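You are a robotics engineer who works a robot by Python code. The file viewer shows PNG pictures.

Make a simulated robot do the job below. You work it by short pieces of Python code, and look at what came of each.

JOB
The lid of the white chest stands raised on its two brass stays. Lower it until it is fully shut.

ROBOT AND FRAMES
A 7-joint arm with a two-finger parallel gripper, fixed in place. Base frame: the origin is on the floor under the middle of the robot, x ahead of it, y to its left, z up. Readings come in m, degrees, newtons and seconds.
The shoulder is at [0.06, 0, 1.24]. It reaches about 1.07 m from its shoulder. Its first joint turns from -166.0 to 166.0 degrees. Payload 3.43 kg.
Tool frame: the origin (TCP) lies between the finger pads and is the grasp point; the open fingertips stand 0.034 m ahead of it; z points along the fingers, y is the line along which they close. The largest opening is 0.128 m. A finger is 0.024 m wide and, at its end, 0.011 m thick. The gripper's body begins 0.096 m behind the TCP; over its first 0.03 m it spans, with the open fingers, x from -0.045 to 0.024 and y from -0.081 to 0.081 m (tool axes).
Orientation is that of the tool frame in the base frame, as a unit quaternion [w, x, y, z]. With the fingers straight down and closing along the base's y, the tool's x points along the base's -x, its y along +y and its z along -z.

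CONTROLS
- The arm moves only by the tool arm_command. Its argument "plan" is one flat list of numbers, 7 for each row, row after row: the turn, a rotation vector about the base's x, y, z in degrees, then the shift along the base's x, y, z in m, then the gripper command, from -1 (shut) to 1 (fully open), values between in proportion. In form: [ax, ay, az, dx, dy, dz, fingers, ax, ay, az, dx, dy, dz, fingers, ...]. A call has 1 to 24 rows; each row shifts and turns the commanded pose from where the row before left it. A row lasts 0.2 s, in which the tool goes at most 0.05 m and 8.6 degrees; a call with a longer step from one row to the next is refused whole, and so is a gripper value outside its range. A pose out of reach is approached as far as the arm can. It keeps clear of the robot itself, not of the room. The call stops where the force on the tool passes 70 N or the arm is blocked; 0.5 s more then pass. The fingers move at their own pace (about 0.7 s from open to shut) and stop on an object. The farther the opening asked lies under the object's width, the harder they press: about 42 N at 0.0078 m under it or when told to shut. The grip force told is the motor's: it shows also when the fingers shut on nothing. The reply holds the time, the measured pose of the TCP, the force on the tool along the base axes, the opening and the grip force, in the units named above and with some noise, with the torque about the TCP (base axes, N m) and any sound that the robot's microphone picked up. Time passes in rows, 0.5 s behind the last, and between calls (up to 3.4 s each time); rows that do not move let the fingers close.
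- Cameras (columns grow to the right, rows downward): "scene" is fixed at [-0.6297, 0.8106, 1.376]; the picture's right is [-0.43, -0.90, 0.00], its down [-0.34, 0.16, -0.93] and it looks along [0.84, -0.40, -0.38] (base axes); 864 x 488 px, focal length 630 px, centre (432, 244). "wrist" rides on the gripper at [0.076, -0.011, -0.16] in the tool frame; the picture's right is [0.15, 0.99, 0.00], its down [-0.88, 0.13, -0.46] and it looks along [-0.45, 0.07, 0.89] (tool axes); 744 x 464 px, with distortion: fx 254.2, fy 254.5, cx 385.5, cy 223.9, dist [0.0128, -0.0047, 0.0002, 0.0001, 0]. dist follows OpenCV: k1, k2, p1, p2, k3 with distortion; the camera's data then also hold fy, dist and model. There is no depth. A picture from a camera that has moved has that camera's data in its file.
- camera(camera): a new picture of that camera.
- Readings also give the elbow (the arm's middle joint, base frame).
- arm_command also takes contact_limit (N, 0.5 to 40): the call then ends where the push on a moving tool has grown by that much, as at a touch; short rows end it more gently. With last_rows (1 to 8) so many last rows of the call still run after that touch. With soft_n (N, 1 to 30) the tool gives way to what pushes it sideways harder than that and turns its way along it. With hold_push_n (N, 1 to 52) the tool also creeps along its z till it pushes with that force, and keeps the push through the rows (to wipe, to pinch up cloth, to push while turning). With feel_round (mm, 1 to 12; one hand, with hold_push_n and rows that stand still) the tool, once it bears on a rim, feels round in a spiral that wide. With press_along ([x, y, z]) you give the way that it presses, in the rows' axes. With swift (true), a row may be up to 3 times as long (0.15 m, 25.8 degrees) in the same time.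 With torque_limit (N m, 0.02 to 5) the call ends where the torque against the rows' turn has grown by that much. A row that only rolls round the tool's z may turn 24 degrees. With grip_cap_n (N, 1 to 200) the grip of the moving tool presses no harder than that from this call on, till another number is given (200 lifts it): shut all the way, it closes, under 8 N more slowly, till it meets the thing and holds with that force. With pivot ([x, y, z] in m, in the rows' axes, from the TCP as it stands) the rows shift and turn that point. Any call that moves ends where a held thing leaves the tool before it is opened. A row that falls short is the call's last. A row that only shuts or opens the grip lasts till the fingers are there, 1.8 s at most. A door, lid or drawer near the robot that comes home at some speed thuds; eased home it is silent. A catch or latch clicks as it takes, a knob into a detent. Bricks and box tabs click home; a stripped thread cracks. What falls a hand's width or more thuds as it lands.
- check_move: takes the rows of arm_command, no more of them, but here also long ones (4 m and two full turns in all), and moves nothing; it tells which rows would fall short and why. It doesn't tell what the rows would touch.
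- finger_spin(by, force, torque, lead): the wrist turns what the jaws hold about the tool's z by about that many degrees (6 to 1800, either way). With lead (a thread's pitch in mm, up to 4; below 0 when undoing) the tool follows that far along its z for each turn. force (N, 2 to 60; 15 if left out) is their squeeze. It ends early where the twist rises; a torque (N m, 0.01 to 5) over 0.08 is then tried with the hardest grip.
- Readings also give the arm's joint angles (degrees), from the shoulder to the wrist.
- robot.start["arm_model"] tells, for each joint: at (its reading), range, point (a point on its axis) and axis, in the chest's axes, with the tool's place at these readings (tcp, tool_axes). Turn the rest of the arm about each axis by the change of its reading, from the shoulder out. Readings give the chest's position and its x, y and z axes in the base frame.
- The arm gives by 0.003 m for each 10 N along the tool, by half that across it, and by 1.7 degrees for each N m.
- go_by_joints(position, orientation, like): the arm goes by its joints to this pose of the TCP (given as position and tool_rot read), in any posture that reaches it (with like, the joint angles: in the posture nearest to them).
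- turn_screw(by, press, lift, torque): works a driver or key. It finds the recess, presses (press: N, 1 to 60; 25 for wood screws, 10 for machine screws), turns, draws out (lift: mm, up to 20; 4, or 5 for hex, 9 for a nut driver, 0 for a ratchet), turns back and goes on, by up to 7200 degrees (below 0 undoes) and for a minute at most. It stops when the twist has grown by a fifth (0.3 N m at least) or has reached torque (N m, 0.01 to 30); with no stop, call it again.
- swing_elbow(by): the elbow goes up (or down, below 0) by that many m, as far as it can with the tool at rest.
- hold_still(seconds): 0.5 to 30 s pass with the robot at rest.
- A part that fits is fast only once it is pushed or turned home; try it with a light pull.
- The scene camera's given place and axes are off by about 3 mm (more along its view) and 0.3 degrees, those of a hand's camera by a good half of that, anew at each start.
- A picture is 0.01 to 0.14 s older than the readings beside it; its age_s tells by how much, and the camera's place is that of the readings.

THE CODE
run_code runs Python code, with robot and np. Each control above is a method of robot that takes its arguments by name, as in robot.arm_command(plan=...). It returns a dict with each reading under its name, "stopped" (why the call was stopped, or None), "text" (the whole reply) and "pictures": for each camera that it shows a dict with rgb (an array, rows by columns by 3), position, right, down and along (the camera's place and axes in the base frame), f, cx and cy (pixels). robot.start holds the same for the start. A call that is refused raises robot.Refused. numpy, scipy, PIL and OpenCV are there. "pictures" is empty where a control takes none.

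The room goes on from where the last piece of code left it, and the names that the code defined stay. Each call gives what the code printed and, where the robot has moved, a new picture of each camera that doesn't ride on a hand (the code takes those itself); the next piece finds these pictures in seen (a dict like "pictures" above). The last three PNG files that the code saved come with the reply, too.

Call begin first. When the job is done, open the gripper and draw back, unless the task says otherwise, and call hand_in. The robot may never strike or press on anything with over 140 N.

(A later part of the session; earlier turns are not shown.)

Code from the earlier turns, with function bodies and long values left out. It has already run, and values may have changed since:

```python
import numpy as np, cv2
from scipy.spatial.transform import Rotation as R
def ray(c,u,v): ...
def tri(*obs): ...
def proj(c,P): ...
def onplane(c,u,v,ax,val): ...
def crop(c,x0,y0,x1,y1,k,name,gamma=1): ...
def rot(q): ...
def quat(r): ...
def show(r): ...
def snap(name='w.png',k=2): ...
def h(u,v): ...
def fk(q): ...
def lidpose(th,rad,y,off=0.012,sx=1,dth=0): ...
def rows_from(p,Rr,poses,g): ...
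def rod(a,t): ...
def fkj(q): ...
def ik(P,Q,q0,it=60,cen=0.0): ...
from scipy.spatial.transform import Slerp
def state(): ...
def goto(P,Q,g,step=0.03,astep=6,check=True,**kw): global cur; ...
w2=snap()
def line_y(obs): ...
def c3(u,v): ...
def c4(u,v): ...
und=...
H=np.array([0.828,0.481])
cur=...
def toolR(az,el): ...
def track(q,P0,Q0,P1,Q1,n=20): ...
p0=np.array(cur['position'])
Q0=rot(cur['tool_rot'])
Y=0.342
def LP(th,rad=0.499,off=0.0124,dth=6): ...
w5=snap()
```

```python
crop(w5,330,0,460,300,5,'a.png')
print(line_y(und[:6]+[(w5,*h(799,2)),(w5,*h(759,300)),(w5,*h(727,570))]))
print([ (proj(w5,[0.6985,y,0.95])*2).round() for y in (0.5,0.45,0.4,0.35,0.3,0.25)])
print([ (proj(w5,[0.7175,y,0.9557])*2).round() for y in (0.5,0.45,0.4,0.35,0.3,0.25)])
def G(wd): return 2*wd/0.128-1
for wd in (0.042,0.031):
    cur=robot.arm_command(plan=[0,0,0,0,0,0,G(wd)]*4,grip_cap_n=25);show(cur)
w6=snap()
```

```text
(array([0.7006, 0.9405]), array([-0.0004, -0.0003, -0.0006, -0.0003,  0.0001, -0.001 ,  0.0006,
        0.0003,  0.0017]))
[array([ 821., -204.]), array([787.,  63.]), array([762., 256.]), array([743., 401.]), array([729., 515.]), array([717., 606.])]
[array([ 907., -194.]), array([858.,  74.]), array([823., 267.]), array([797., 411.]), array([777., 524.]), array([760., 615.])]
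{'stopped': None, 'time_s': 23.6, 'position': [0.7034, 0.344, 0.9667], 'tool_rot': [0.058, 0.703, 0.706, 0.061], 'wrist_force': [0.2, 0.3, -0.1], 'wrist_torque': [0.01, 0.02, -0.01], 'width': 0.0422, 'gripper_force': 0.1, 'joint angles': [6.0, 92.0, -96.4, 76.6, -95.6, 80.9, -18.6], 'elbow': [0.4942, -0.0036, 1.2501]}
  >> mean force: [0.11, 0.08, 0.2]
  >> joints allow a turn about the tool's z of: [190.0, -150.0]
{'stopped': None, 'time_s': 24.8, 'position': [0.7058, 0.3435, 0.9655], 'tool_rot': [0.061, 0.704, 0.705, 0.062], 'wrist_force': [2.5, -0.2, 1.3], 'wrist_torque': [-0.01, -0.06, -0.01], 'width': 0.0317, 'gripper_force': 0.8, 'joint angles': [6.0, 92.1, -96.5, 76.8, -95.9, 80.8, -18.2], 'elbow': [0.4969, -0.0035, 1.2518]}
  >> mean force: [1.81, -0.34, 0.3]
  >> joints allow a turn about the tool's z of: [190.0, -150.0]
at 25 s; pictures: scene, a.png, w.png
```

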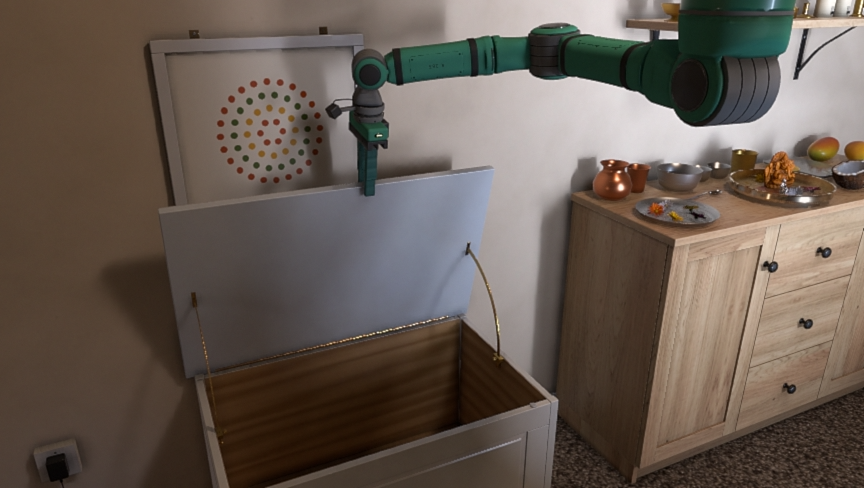

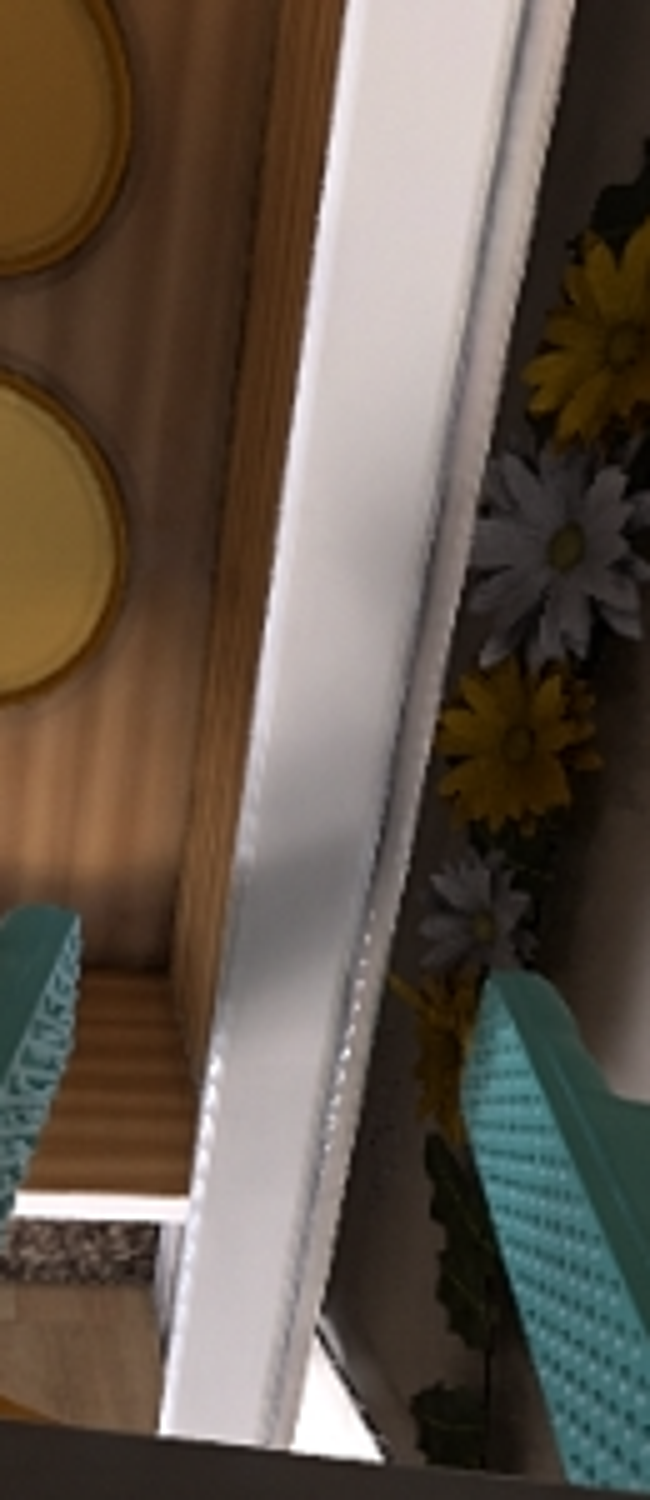

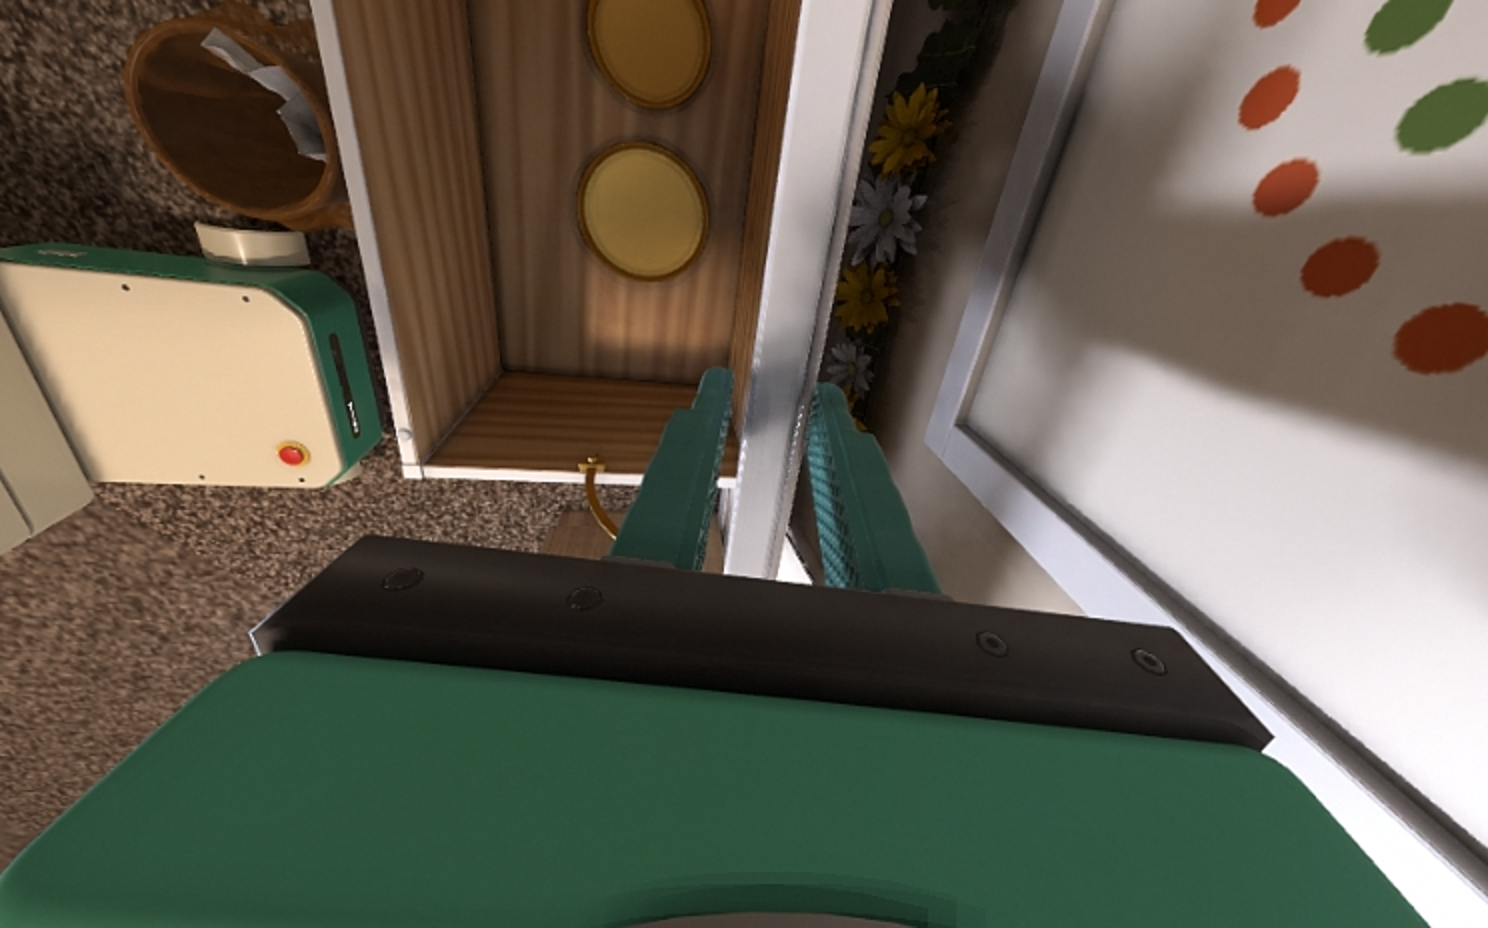

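```python
TH=74.5;WD=0.031
def rep(r):
    p=np.array(r['position']);d=p[[0,2]]-H;f=np.array(r['wrist_force'])
    a=np.radians(TH);u=np.array([-np.cos(a),0,np.sin(a)]);n=np.array([np.sin(a),0,np.cos(a)])
    dd=np.array([d[0],0,d[1]]);z=rot(r['tool_rot']).apply([0,0,1])
    print(f"TH {TH:.1f} rad {dd@u:.4f} off {dd@n:.4f} y {p[1]:.4f} pitch {np.degrees(np.arctan2(-z[2],z[0])):.1f} Fn {f@n:.1f} Fr {f@u:.1f} Fy {f[1]:.1f} w {r['width']} gf {r['gripper_force']} stop {r['stopped']} q {r['joint angles']}")
    for l in r['text'].split('\n'):
        if not any(l.startswith(k) for k in ('time_s','position','tool_rot','wrist_','width','gripper_force','joint angles','elbow','chest ','joints allow')): print('  >>',l)
def arc(th1,step=0.6,**kw):
    global TH,cur
    n=int(np.ceil(abs(th1-TH)/step));ths=np.linspace(TH,th1,n+1)
    plan=rows_from(*LP(TH),[LP(t) for t in ths[1:]],G(WD))
    cur=robot.arm_command(plan=plan,**kw)
    if cur['stopped'] or 'out of reach' in cur['text']:
        p=np.array(cur['position']);d=p[[0,2]]-H;TH=np.degrees(np.arctan2(d[1],-d[0])-np.arctan2(0.0124,0.499))
    else: TH=th1
    rep(cur);return cur
rep(cur)
arc(71,step=0.4,contact_limit=30)
rep(robot.hold_still(seconds=0.6))
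w7=snap()
```

```text
TH 74.5 rad 0.4995 off 0.0117 y 0.3435 pitch 80.0 Fn 2.8 Fr 0.6 Fy -0.2 w 0.0317 gf 0.8 stop None q [6.0, 92.1, -96.5, 76.8, -95.9, 80.8, -18.2]
  >> mean force: [1.81, -0.34, 0.3]
TH 71.0 rad 0.5015 off 0.0127 y 0.3433 pitch 76.4 Fn 3.0 Fr 0.0 Fy 0.1 w 0.0317 gf 1.8 stop None q [8.1, 91.9, -97.3, 85.9, -100.9, 80.0, -10.4]
TH 71.0 rad 0.5014 off 0.0125 y 0.3434 pitch 76.5 Fn 1.5 Fr -0.1 Fy -0.9 w 0.0316 gf 0.8 stop None q [8.0, 91.9, -97.3, 85.8, -100.9, 80.0, -10.5]
  >> mean force: [2.31, -0.87, 0.93]
at 28 s; pictures: scene, w.png
```

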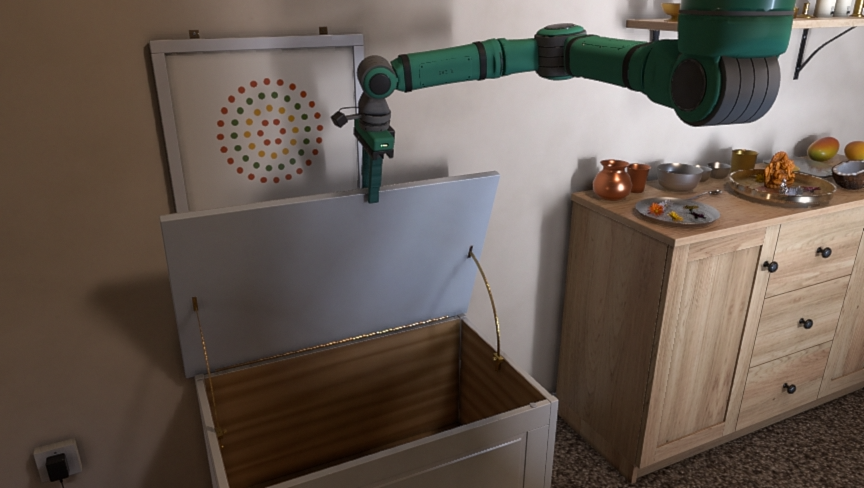

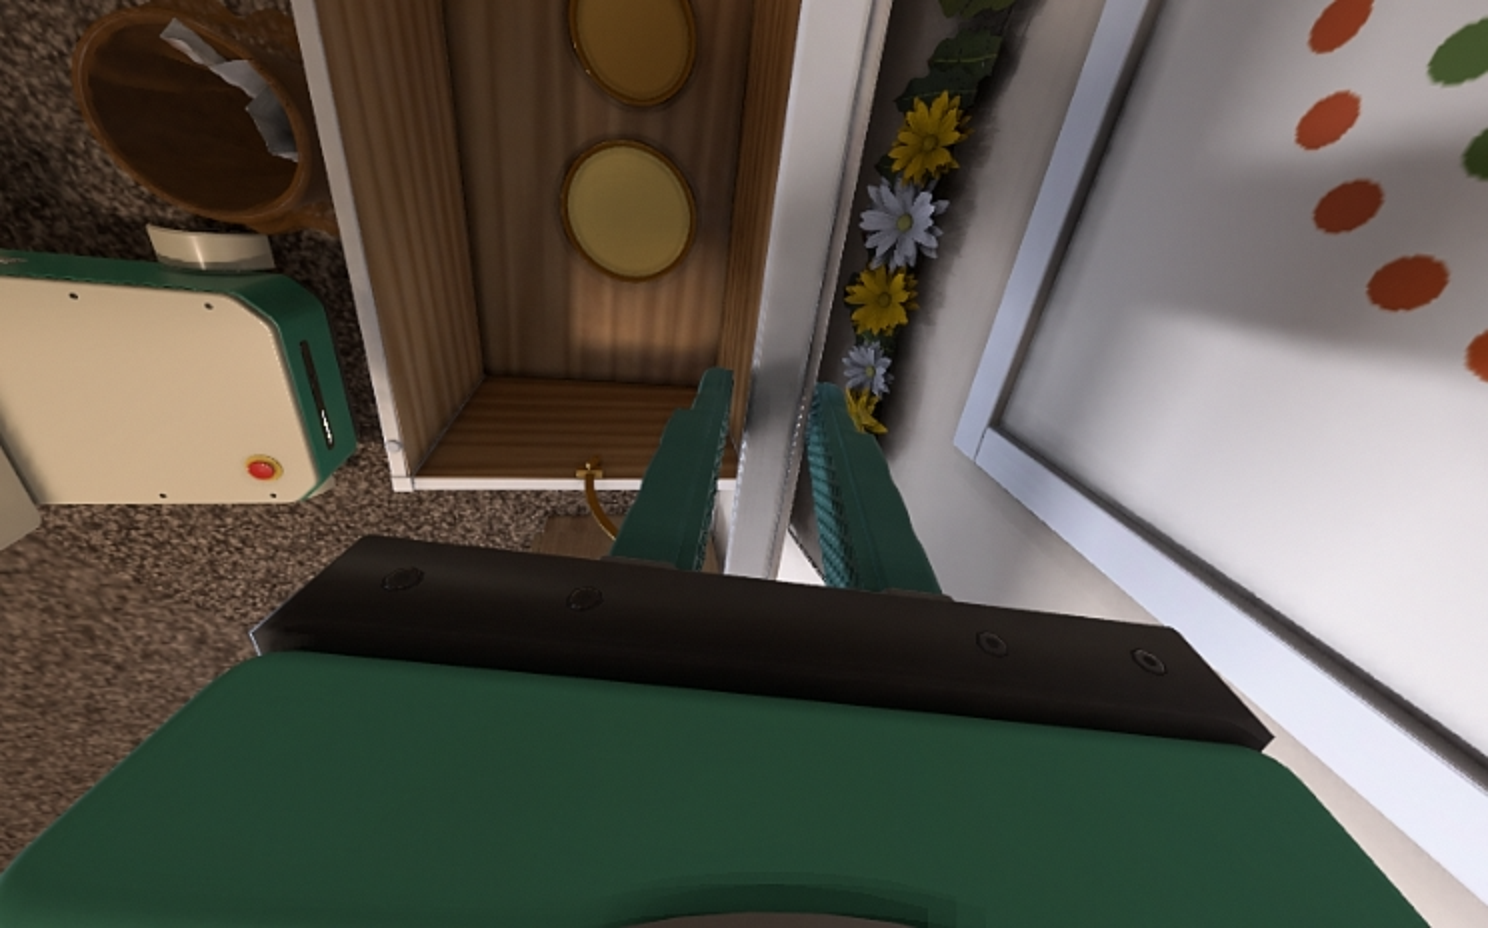

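```python
WD=0.026
cur=robot.arm_command(plan=[0,0,0,0,0,0,G(WD)]*4);rep(cur)
for t in (64,57,50):
    arc(t,step=0.55,contact_limit=25)
    if cur['stopped']: break
w8=snap()
```

```text
TH 71.0 rad 0.5005 off 0.0129 y 0.3447 pitch 76.5 Fn -1.5 Fr -0.3 Fy -0.5 w 0.0267 gf 1.0 stop None q [8.0, 91.9, -97.3, 85.7, -100.8, 80.0, -10.6]
  >> mean force: [0.13, -0.14, 0.13]
TH 64.0 rad 0.5014 off 0.0124 y 0.3441 pitch 69.6 Fn 0.2 Fr 0.4 Fy -0.3 w 0.0262 gf 0.1 stop None q [9.9, 92.0, -101.1, 100.6, -110.8, 79.2, 4.5]
TH 57.0 rad 0.5004 off 0.0131 y 0.3452 pitch 62.7 Fn -2.7 Fr -1.4 Fy -0.1 w 0.0265 gf 1.5 stop None q [8.6, 90.8, -106.0, 111.2, -121.9, 82.2, 18.5]
TH 50.0 rad 0.5005 off 0.0127 y 0.3441 pitch 55.9 Fn -4.9 Fr 0.4 Fy -0.6 w 0.0266 gf 1.9 stop None q [5.1, 87.9, -112.0, 118.2, -133.3, 88.1, 30.9]
at 38 s; pictures: scene, w.png
```

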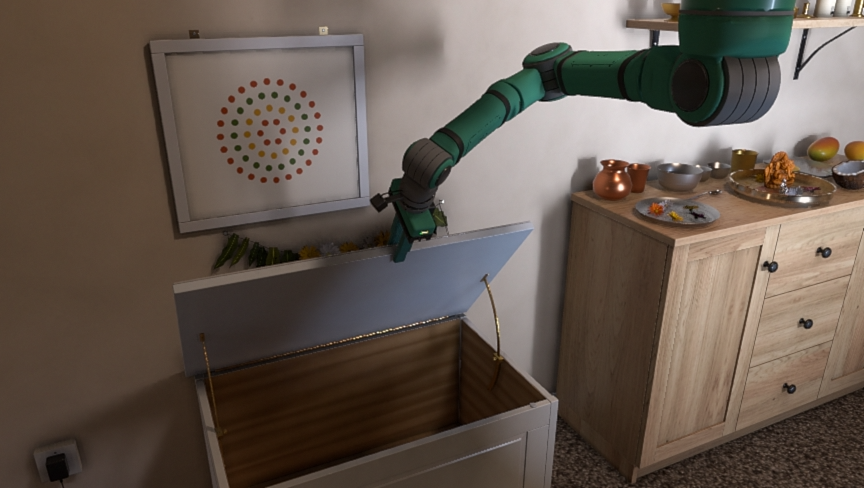

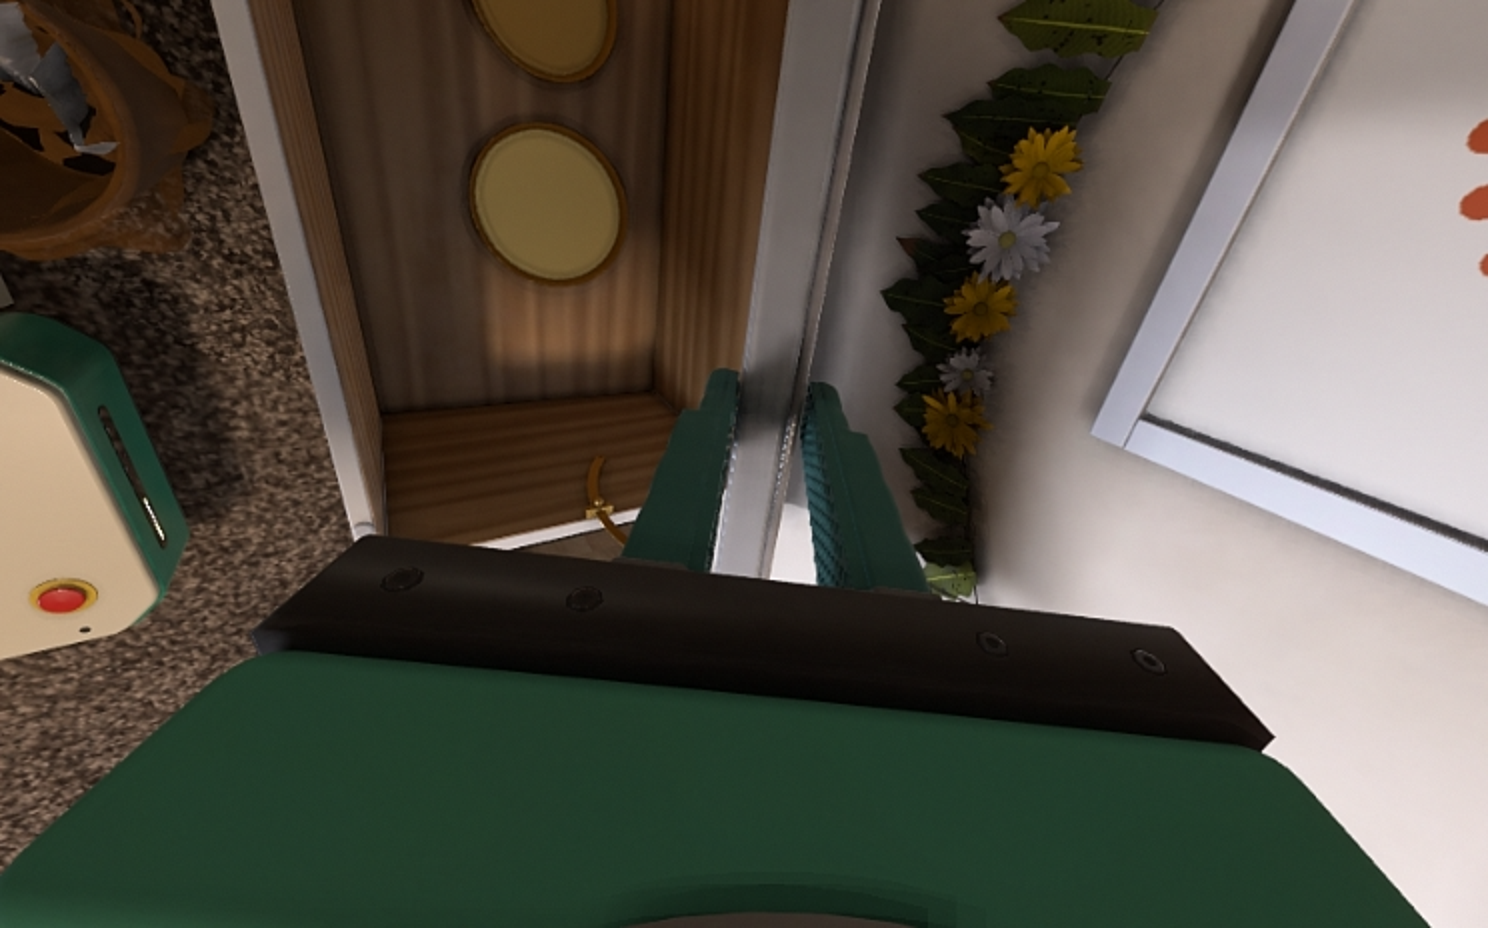

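```python
s8=robot.camera(camera='scene')['pictures']['scene']
crop(s8,370,220,450,280,12,'a.png',0.6)
crop(s8,490,205,550,255,14,'b.png',0.8)
crop(s8,160,265,220,315,14,'c.png',0.7)
def lidpt(th,rad,off,y):
    return lidpose(th,rad,y,off=off)[0]
for y in (0.0,0.342,0.794): print(y,proj(s8,lidpt(50,0.487,0,y)),proj(s8,lidpt(50,0.487,0.02,y)))
p=np.array(cur['position']);Q=rot(cur['tool_rot'])
for xx in (0.012,-0.012):
  for yy in (-0.0133,-0.0243): print(xx,yy,proj(s8,p+Q.apply([xx,yy,0.034])))
```

```text
0.0 [535.0855382  227.04442277] [531.74596128 219.86151846]
0.342 [400.33514925 251.39525918] [397.45346063 243.34589057]
0.794 [173.91408127 292.31196769] [172.12914964 282.7494309 ]
0.012 -0.0133 [392.75104086 258.34865336]
0.012 -0.0243 [394.43787508 262.54055158]
-0.012 -0.0133 [403.06672713 256.43581911]
-0.012 -0.0243 [404.78176428 260.59055857]
at 38 s; pictures: a.png, b.png, c.png
```

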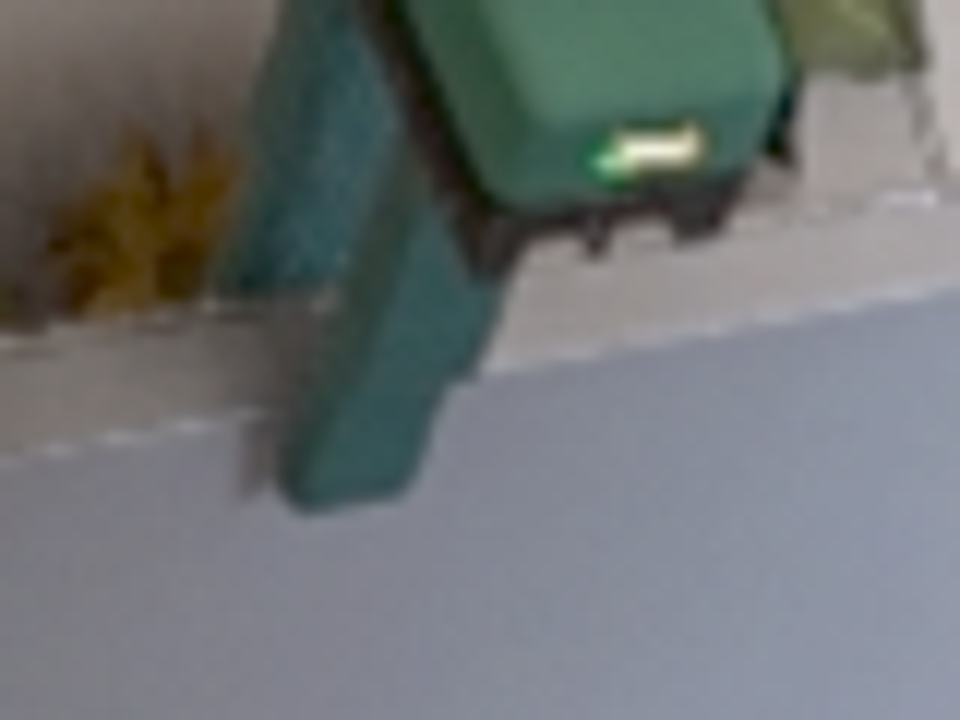

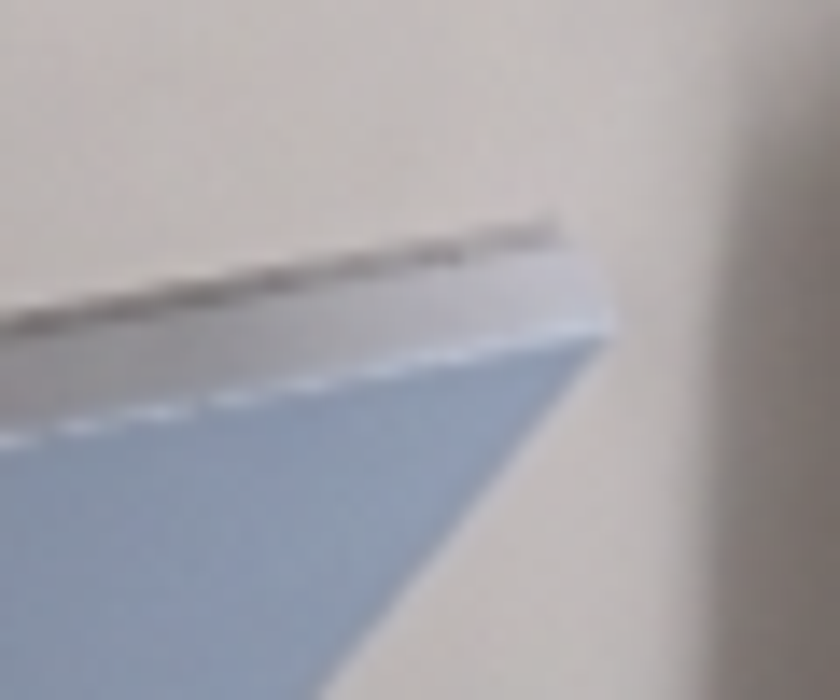

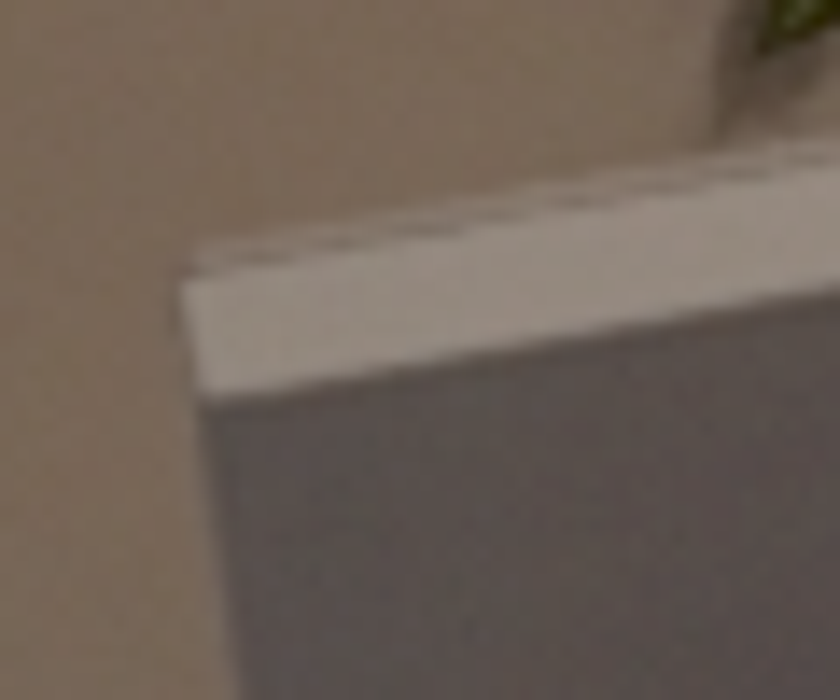

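```python
RAD=0.499
def LP(th,rad=None,off=0.0124,dth=6): return lidpose(th,RAD if rad is None else rad,Y,off=off,dth=dth)
cur=robot.arm_command(plan=rows_from(*LP(TH),[LP(TH,r_) for r_ in (0.498,0.497,0.496,0.495)],G(WD)),contact_limit=15);RAD=0.495;rep(cur)
ths=np.linspace(TH,0,21)
print(robot.check_move(plan=rows_from(*LP(TH),[LP(t) for t in ths[1:]],G(WD)))['text'])
for t in (42,34,26):
    arc(t,step=0.55,contact_limit=25)
    if cur['stopped'] or TH!=t: break
w9=snap()
```

```text
TH 50.0 rad 0.4979 off 0.0107 y 0.3448 pitch 56.1 Fn -7.3 Fr 3.0 Fy -0.2 w 0.0272 gf 4.2 stop None q [5.1, 87.7, -112.1, 117.8, -133.3, 87.9, 30.8]
every row is in reach
TH 42.0 rad 0.4966 off 0.0112 y 0.3439 pitch 47.7 Fn -6.8 Fr 0.6 Fy 0.5 w 0.0272 gf 3.4 stop None q [-0.9, 82.3, -120.3, 120.8, -146.0, 96.7, 42.5]
TH 34.0 rad 0.4972 off 0.0101 y 0.3435 pitch 39.9 Fn -9.2 Fr 0.7 Fy -2.0 w 0.0273 gf 4.2 stop None q [-12.1, 79.8, -131.5, 118.1, -151.0, 102.4, 57.2]
TH 26.0 rad 0.4980 off 0.0103 y 0.3449 pitch 32.1 Fn -10.1 Fr 1.3 Fy -2.0 w 0.0277 gf 5.4 stop None q [-24.4, 74.9, -140.3, 110.1, -151.1, 106.6, 69.4]
at 50 s; pictures: scene, w.png
```

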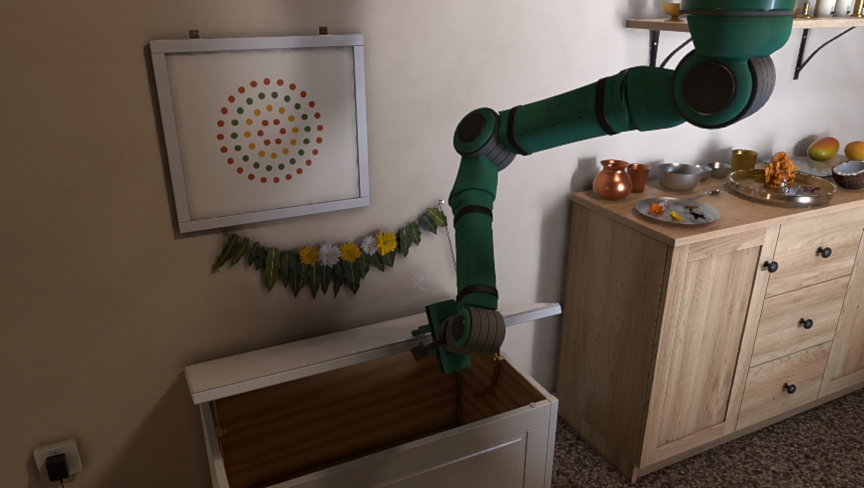

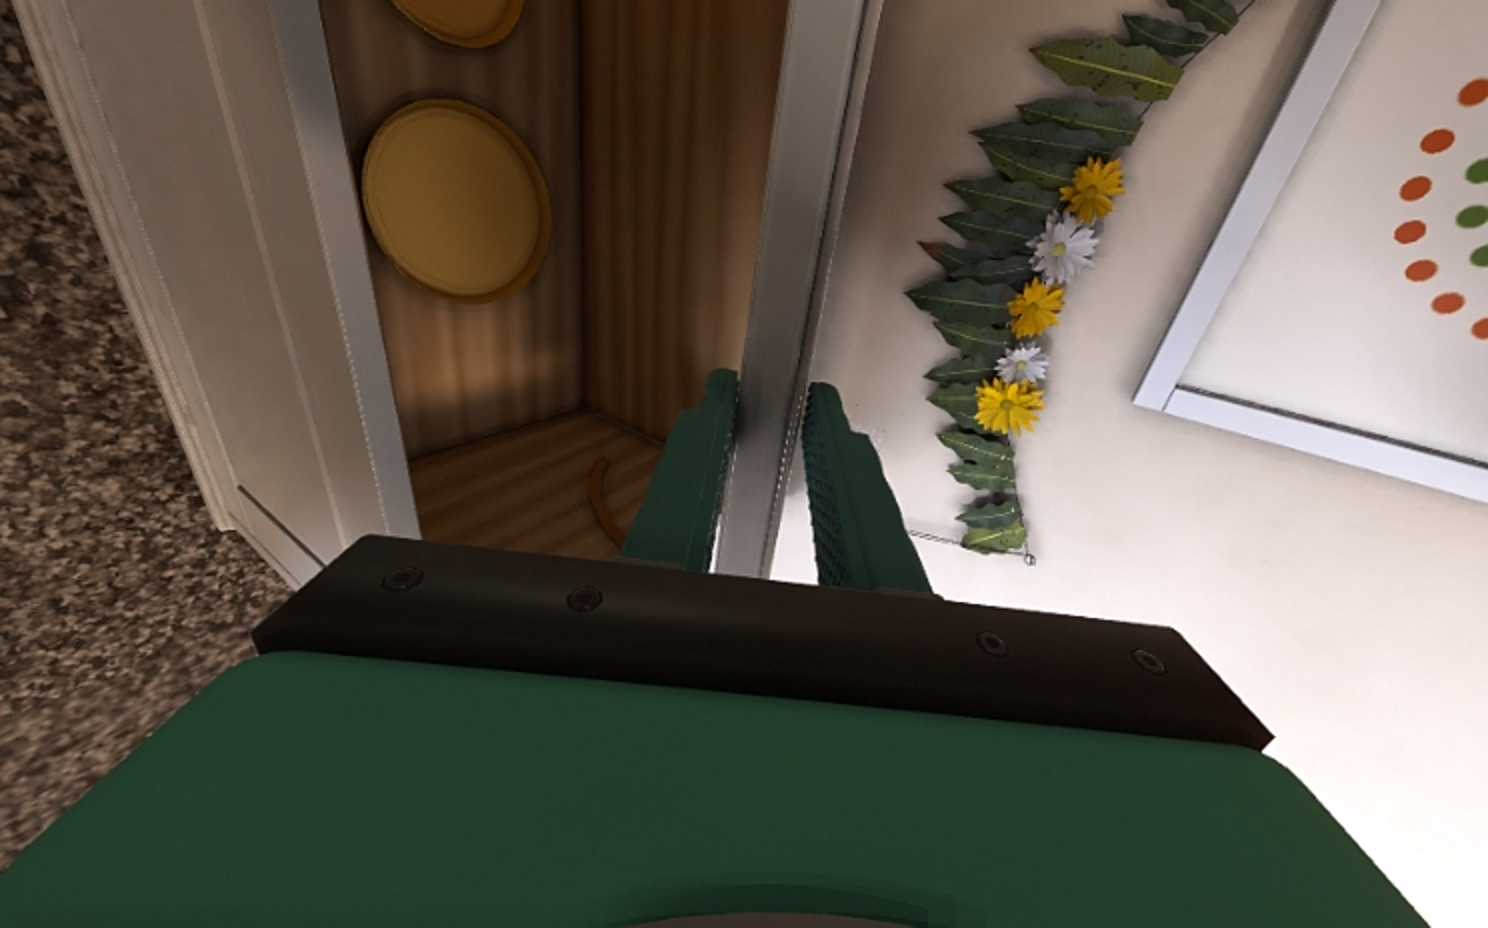

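```python
ths=np.linspace(TH,0,21)
c=robot.check_move(plan=rows_from(*LP(TH),[LP(t) for t in ths[1:]],G(WD)))['text'];print(c)
if 'every row' in c:
  for t in (19,12,6):
    arc(t,step=0.5,contact_limit=15)
    if cur['stopped'] or TH!=t: break
w10=snap()
```

```text
every row is in reach
TH 19.0 rad 0.4964 off 0.0093 y 0.3446 pitch 25.2 Fn -12.1 Fr 0.4 Fy -0.4 w 0.0278 gf 5.9 stop None q [-35.7, 69.3, -146.5, 99.0, -147.2, 107.7, 78.6]
TH 12.0 rad 0.4967 off 0.0113 y 0.3449 pitch 18.0 Fn -12.0 Fr 0.5 Fy 1.6 w 0.0279 gf 6.4 stop None q [-41.1, 59.1, -147.1, 84.2, -150.4, 110.1, 78.7]
TH 6.0 rad 0.4943 off 0.0129 y 0.3450 pitch 11.8 Fn -13.6 Fr 0.2 Fy 1.5 w 0.0279 gf 7.2 stop None q [-47.4, 49.6, -146.2, 66.5, -152.2, 108.8, 77.4]
at 59 s; pictures: scene, w.png
```

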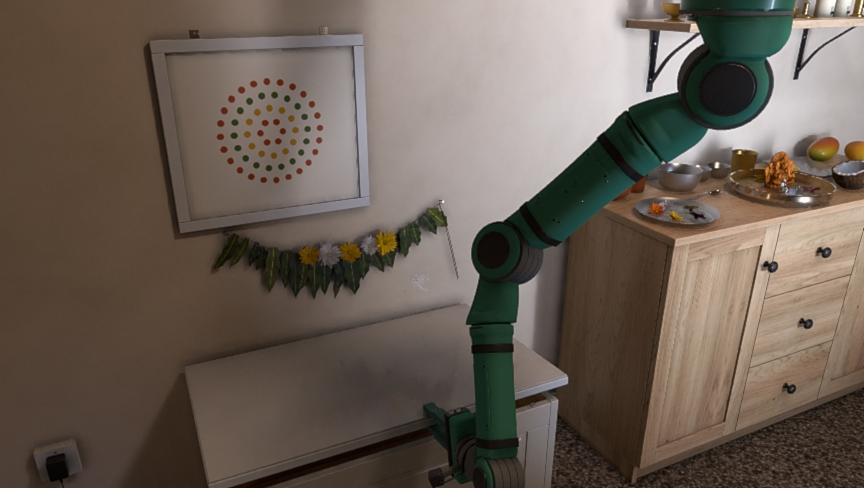

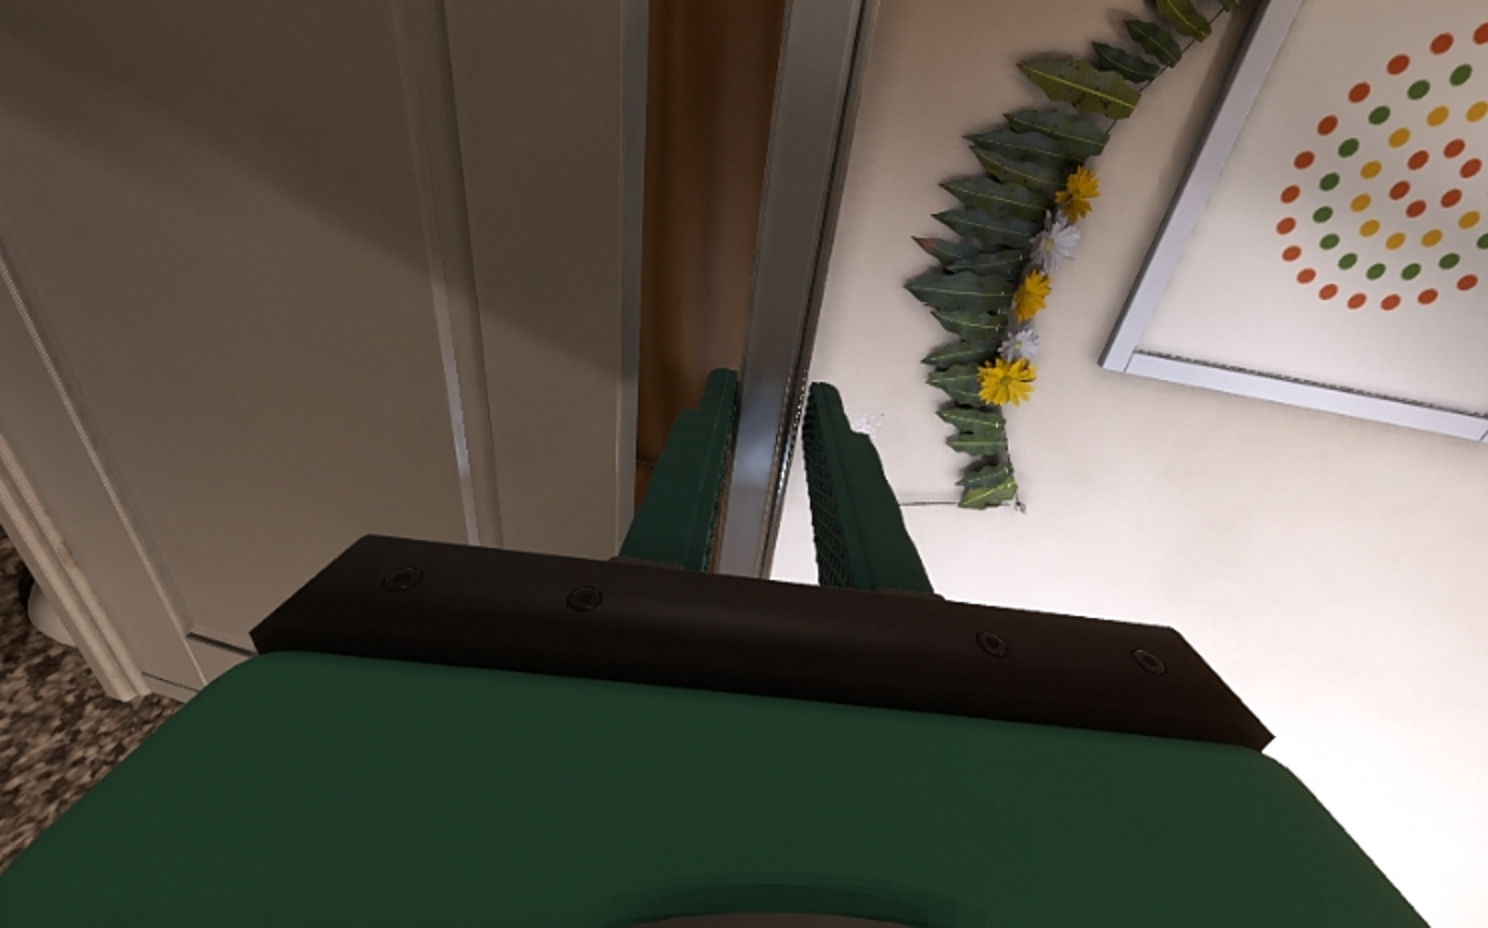

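```python
s10=robot.camera(camera='scene')['pictures']['scene']
crop(s10,510,355,580,425,14,'a.png',0.8)
crop(s10,385,385,475,455,12,'b.png',0.6)
crop(w10,290,0,450,290,5,'c.png',0.6)
for y in (0.0,0.2,0.342,0.5): print(y,proj(s10,lidpt(5.8,0.487,0,y)).round(1),proj(s10,lidpt(5.8,0.487,0.018,y)).round(1),proj(s10,[0.3544,y,0.481]).round(1))
p=np.array(cur['position']);Q=rot(cur['tool_rot'])
for xx in (0.012,-0.012):
  for yy in (0.014,0.025,-0.014,-0.025): print(xx,yy,(p+Q.apply([xx,yy,0.034])).round(4),proj(s10,p+Q.apply([xx,yy,0.034])).round(1))
```

```text
0.0 [568.4 381.9] [568.5 374.9] [563.8 397.1]
0.2 [493.5 404.7] [493.4 397.4] [490.2 420.3]
0.342 [434.9 422.6] [434.6 415.1] [432.7 438.5]
0.5 [363.5 444.3] [362.9 436.5] [362.7 460.5]
0.012 0.014 [0.3739 0.3571 0.5523] [422.3 407.7]
0.012 0.025 [0.3761 0.3571 0.5631] [421.8 402.8]
0.012 -0.014 [0.3682 0.3571 0.5249] [423.5 419.9]
0.012 -0.025 [0.366  0.3571 0.5141] [423.9 424.6]
-0.012 0.014 [0.374  0.3331 0.5523] [432.5 404.7]
-0.012 0.025 [0.3762 0.3331 0.563 ] [432.1 399.9]
-0.012 -0.014 [0.3683 0.3331 0.5248] [433.7 416.8]
-0.012 -0.025 [0.366  0.3331 0.5141] [434.1 421.5]
at 59 s; pictures: a.png, b.png, c.png
```

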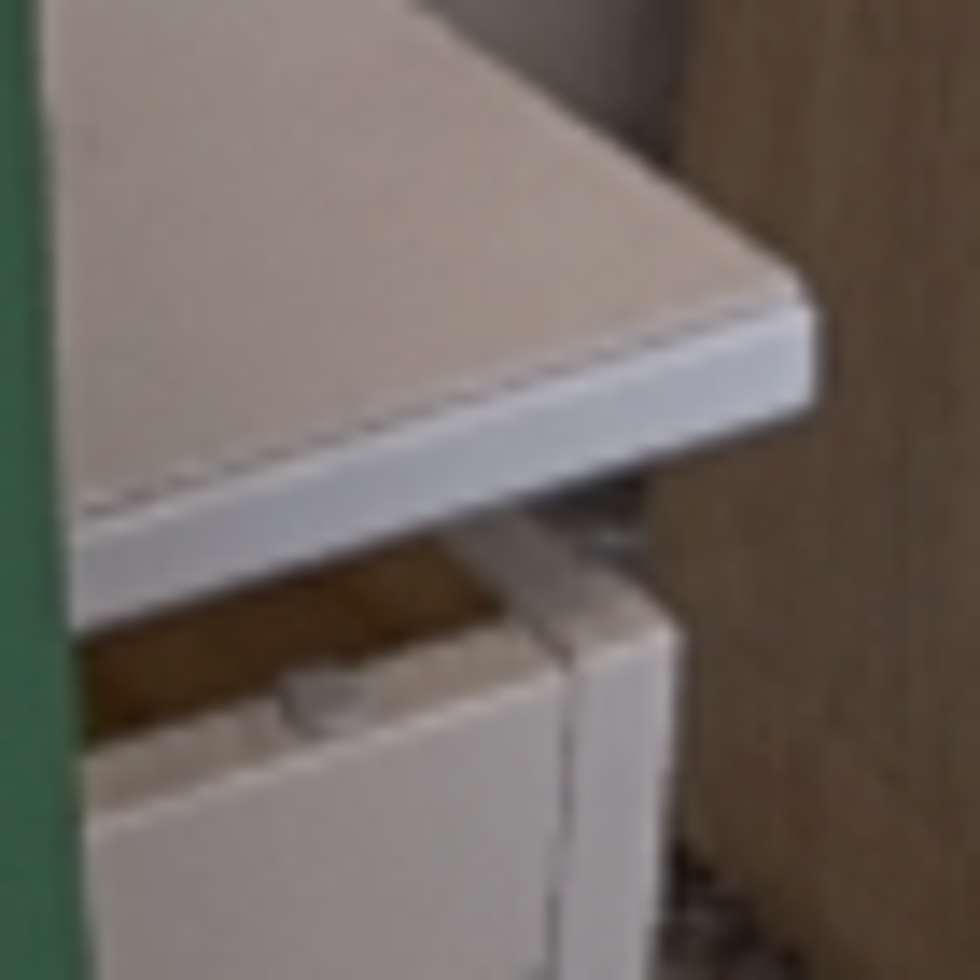

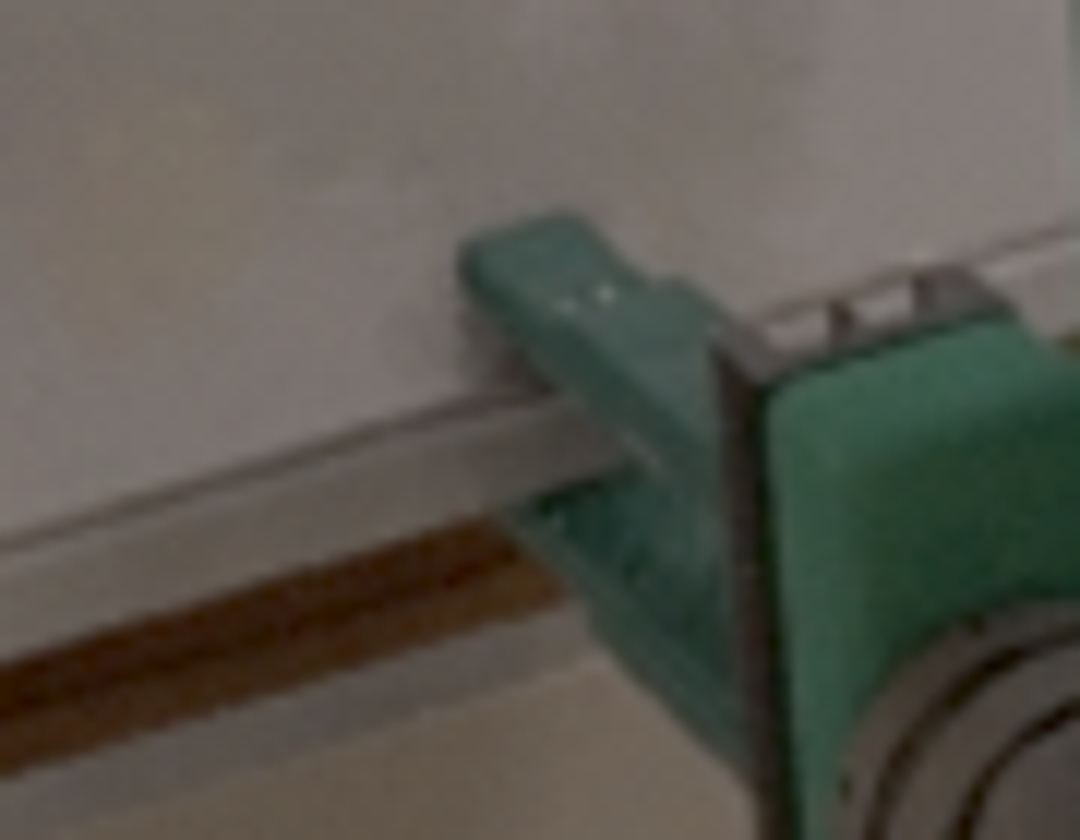

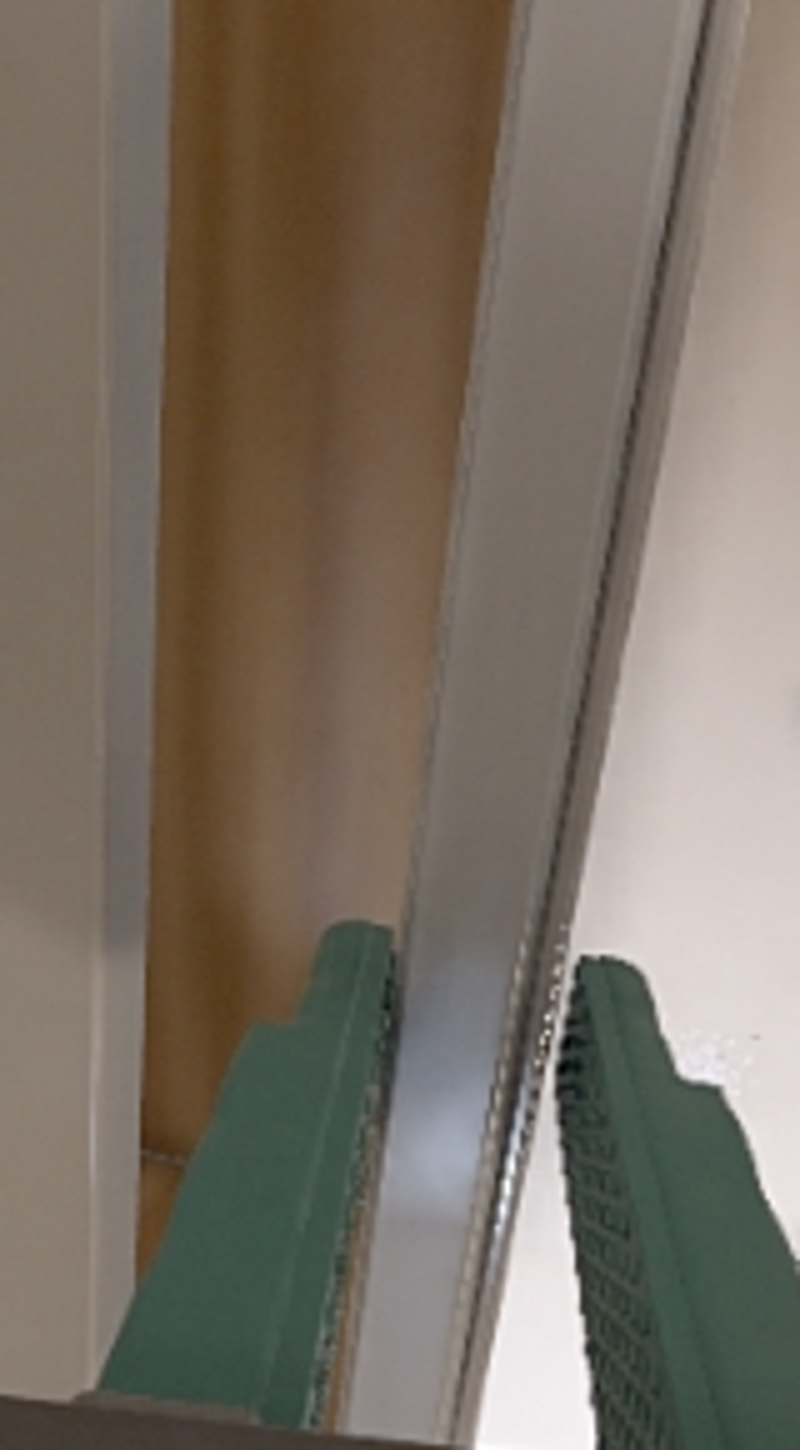

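```python
def A_(u,v): return (s10,510+u/14-.5,355+v/14-.5)
def B_(u,v): return (s10,385+u/12-.5,385+v/12-.5)
def C_(u,v): return (w10,290+u/5-.5,v/5-.5)
print('lid under edge',line_y([A_(815,406),A_(80,635),B_(0,668),B_(480,515),C_(513,5),C_(428,700),C_(346,1420)]))
print('lid upper edge',line_y([A_(815,308),A_(80,530),B_(0,560),B_(480,413),C_(700,5),C_(583,700),C_(452,1420)]))
print('rail outer',line_y([A_(560,675),A_(90,828),B_(100,825),B_(560,665),C_(104,5),C_(98,700),C_(90,1380)]))
print('rail inner',line_y([A_(500,617),A_(90,748),B_(0,778),B_(550,605),C_(172,5),C_(154,700),C_(137,1250)]))
print('rail outer, top views',line_y([C_(104,5),C_(98,700),C_(90,1380),(w5,*h(314,2)),(w5,*h(372,290)),(w7,*h(291,2)),(w8,*h(211,2)),(w8,*h(300,340)),(w2,*h(740,324))]))
print('upper fingertip seen',B_(462,250)[1:],B_(578,213)[1:])
print(proj(w10,p+Q.apply([0.012,-0.014,0.034])),C_(392,928)[1:],proj(w10,p+Q.apply([0.012,0.014,0.034])),C_(582,957)[1:])
```

```text
lid under edge (array([0.3399, 0.5288]), array([ 0.0005, -0.0001, -0.0007,  0.0003, -0.0005, -0.0004,  0.0008]))
lid upper edge (array([0.3432, 0.5468]), array([-0.0004, -0.0006,  0.0003,  0.0007, -0.0002,  0.0004, -0.0002]))
rail outer (array([0.3544, 0.4771]), array([ 0.0005, -0.0001, -0.0014,  0.0009, -0.0001,  0.    ,  0.0001]))
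rail inner (array([0.3704, 0.4784]), array([ 0.0007,  0.0002, -0.0005, -0.0003, -0.0002,  0.0001,  0.0001]))
rail outer, top views (array([0.3515, 0.4782]), array([ 0.0002,  0.0003,  0.0004,  0.0012,  0.0004,  0.001 , -0.0005,
       -0.0014, -0.0009]))
upper fingertip seen (423.0, 405.3333333333333) (432.6666666666667, 402.25)
[373.48128095 181.47737148] (367.9, 185.1) [408.33713391 186.46477389] (405.9, 190.9)
at 59 s; pictures: none, as the robot has not moved
```

```python
def tips(r):
    p=np.array(r['position']);Q=rot(r['tool_rot']);w_=r['width']/2
    print('  TCP',p,'lower pad tip',(p+Q.apply([0,-w_,0.034])).round(4),'F',r['wrist_force'])
arc(2.8,step=0.25,contact_limit=6);tips(cur)
if not cur['stopped']:
    zt=LP(TH)[1].apply([0,0,1])
    cur=robot.arm_command(plan=([0,0,0]+[float(v) for v in -zt*0.001]+[G(WD)])*10+[0,0,0,0,0,0,G(WD)]*4);rep(cur);tips(cur)
    for k in range(2):
        cur=robot.hold_still(seconds=1.0);rep(cur);tips(cur)
w11=snap()
s11=robot.camera(camera='scene')['pictures']['scene']
crop(s11,385,395,475,465,12,'b.png',0.6)
```

```text
TH 2.8 rad 0.4962 off 0.0115 y 0.3437 pitch 8.7 Fn -13.6 Fr 1.6 Fy -2.4 w 0.0282 gf 6.5 stop None q [-52.2, 44.2, -145.0, 54.8, -152.3, 106.1, 76.1]
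  TCP [0.333  0.3437 0.5167] lower pad tip [0.3645 0.3438 0.4976] F [-2.3, -2.4, -13.5]
TH 2.8 rad 0.5047 off 0.0107 y 0.3445 pitch 9.2 Fn -21.9 Fr -5.6 Fy 1.5 w 0.029 gf 10.4 stop None q [-52.7, 44.1, -144.5, 55.4, -152.2, 106.6, 76.5]
  >> mean force: [3.6, 1.59, -22.77]
  TCP [0.3244 0.3445 0.5163] lower pad tip [0.3556 0.3447 0.4965] F [4.5, 1.5, -22.1]
TH 2.8 rad 0.5047 off 0.0108 y 0.3445 pitch 9.2 Fn -23.3 Fr -4.7 Fy 1.3 w 0.029 gf 10.4 stop None q [-52.7, 44.1, -144.5, 55.4, -152.2, 106.6, 76.5]
  >> mean force: [3.27, 1.25, -22.41]
  TCP [0.3244 0.3445 0.5164] lower pad tip [0.3556 0.3447 0.4966] F [3.6, 1.3, -23.5]
TH 2.8 rad 0.5047 off 0.0109 y 0.3445 pitch 9.2 Fn -21.0 Fr -4.2 Fy 1.3 w 0.029 gf 10.2 stop None q [-52.7, 44.1, -144.5, 55.4, -152.2, 106.6, 76.5]
  >> mean force: [3.28, 1.3, -22.23]
  TCP [0.3244 0.3445 0.5165] lower pad tip [0.3556 0.3447 0.4967] F [3.2, 1.3, -21.2]
at 67 s; pictures: scene, w.png, b.png
```

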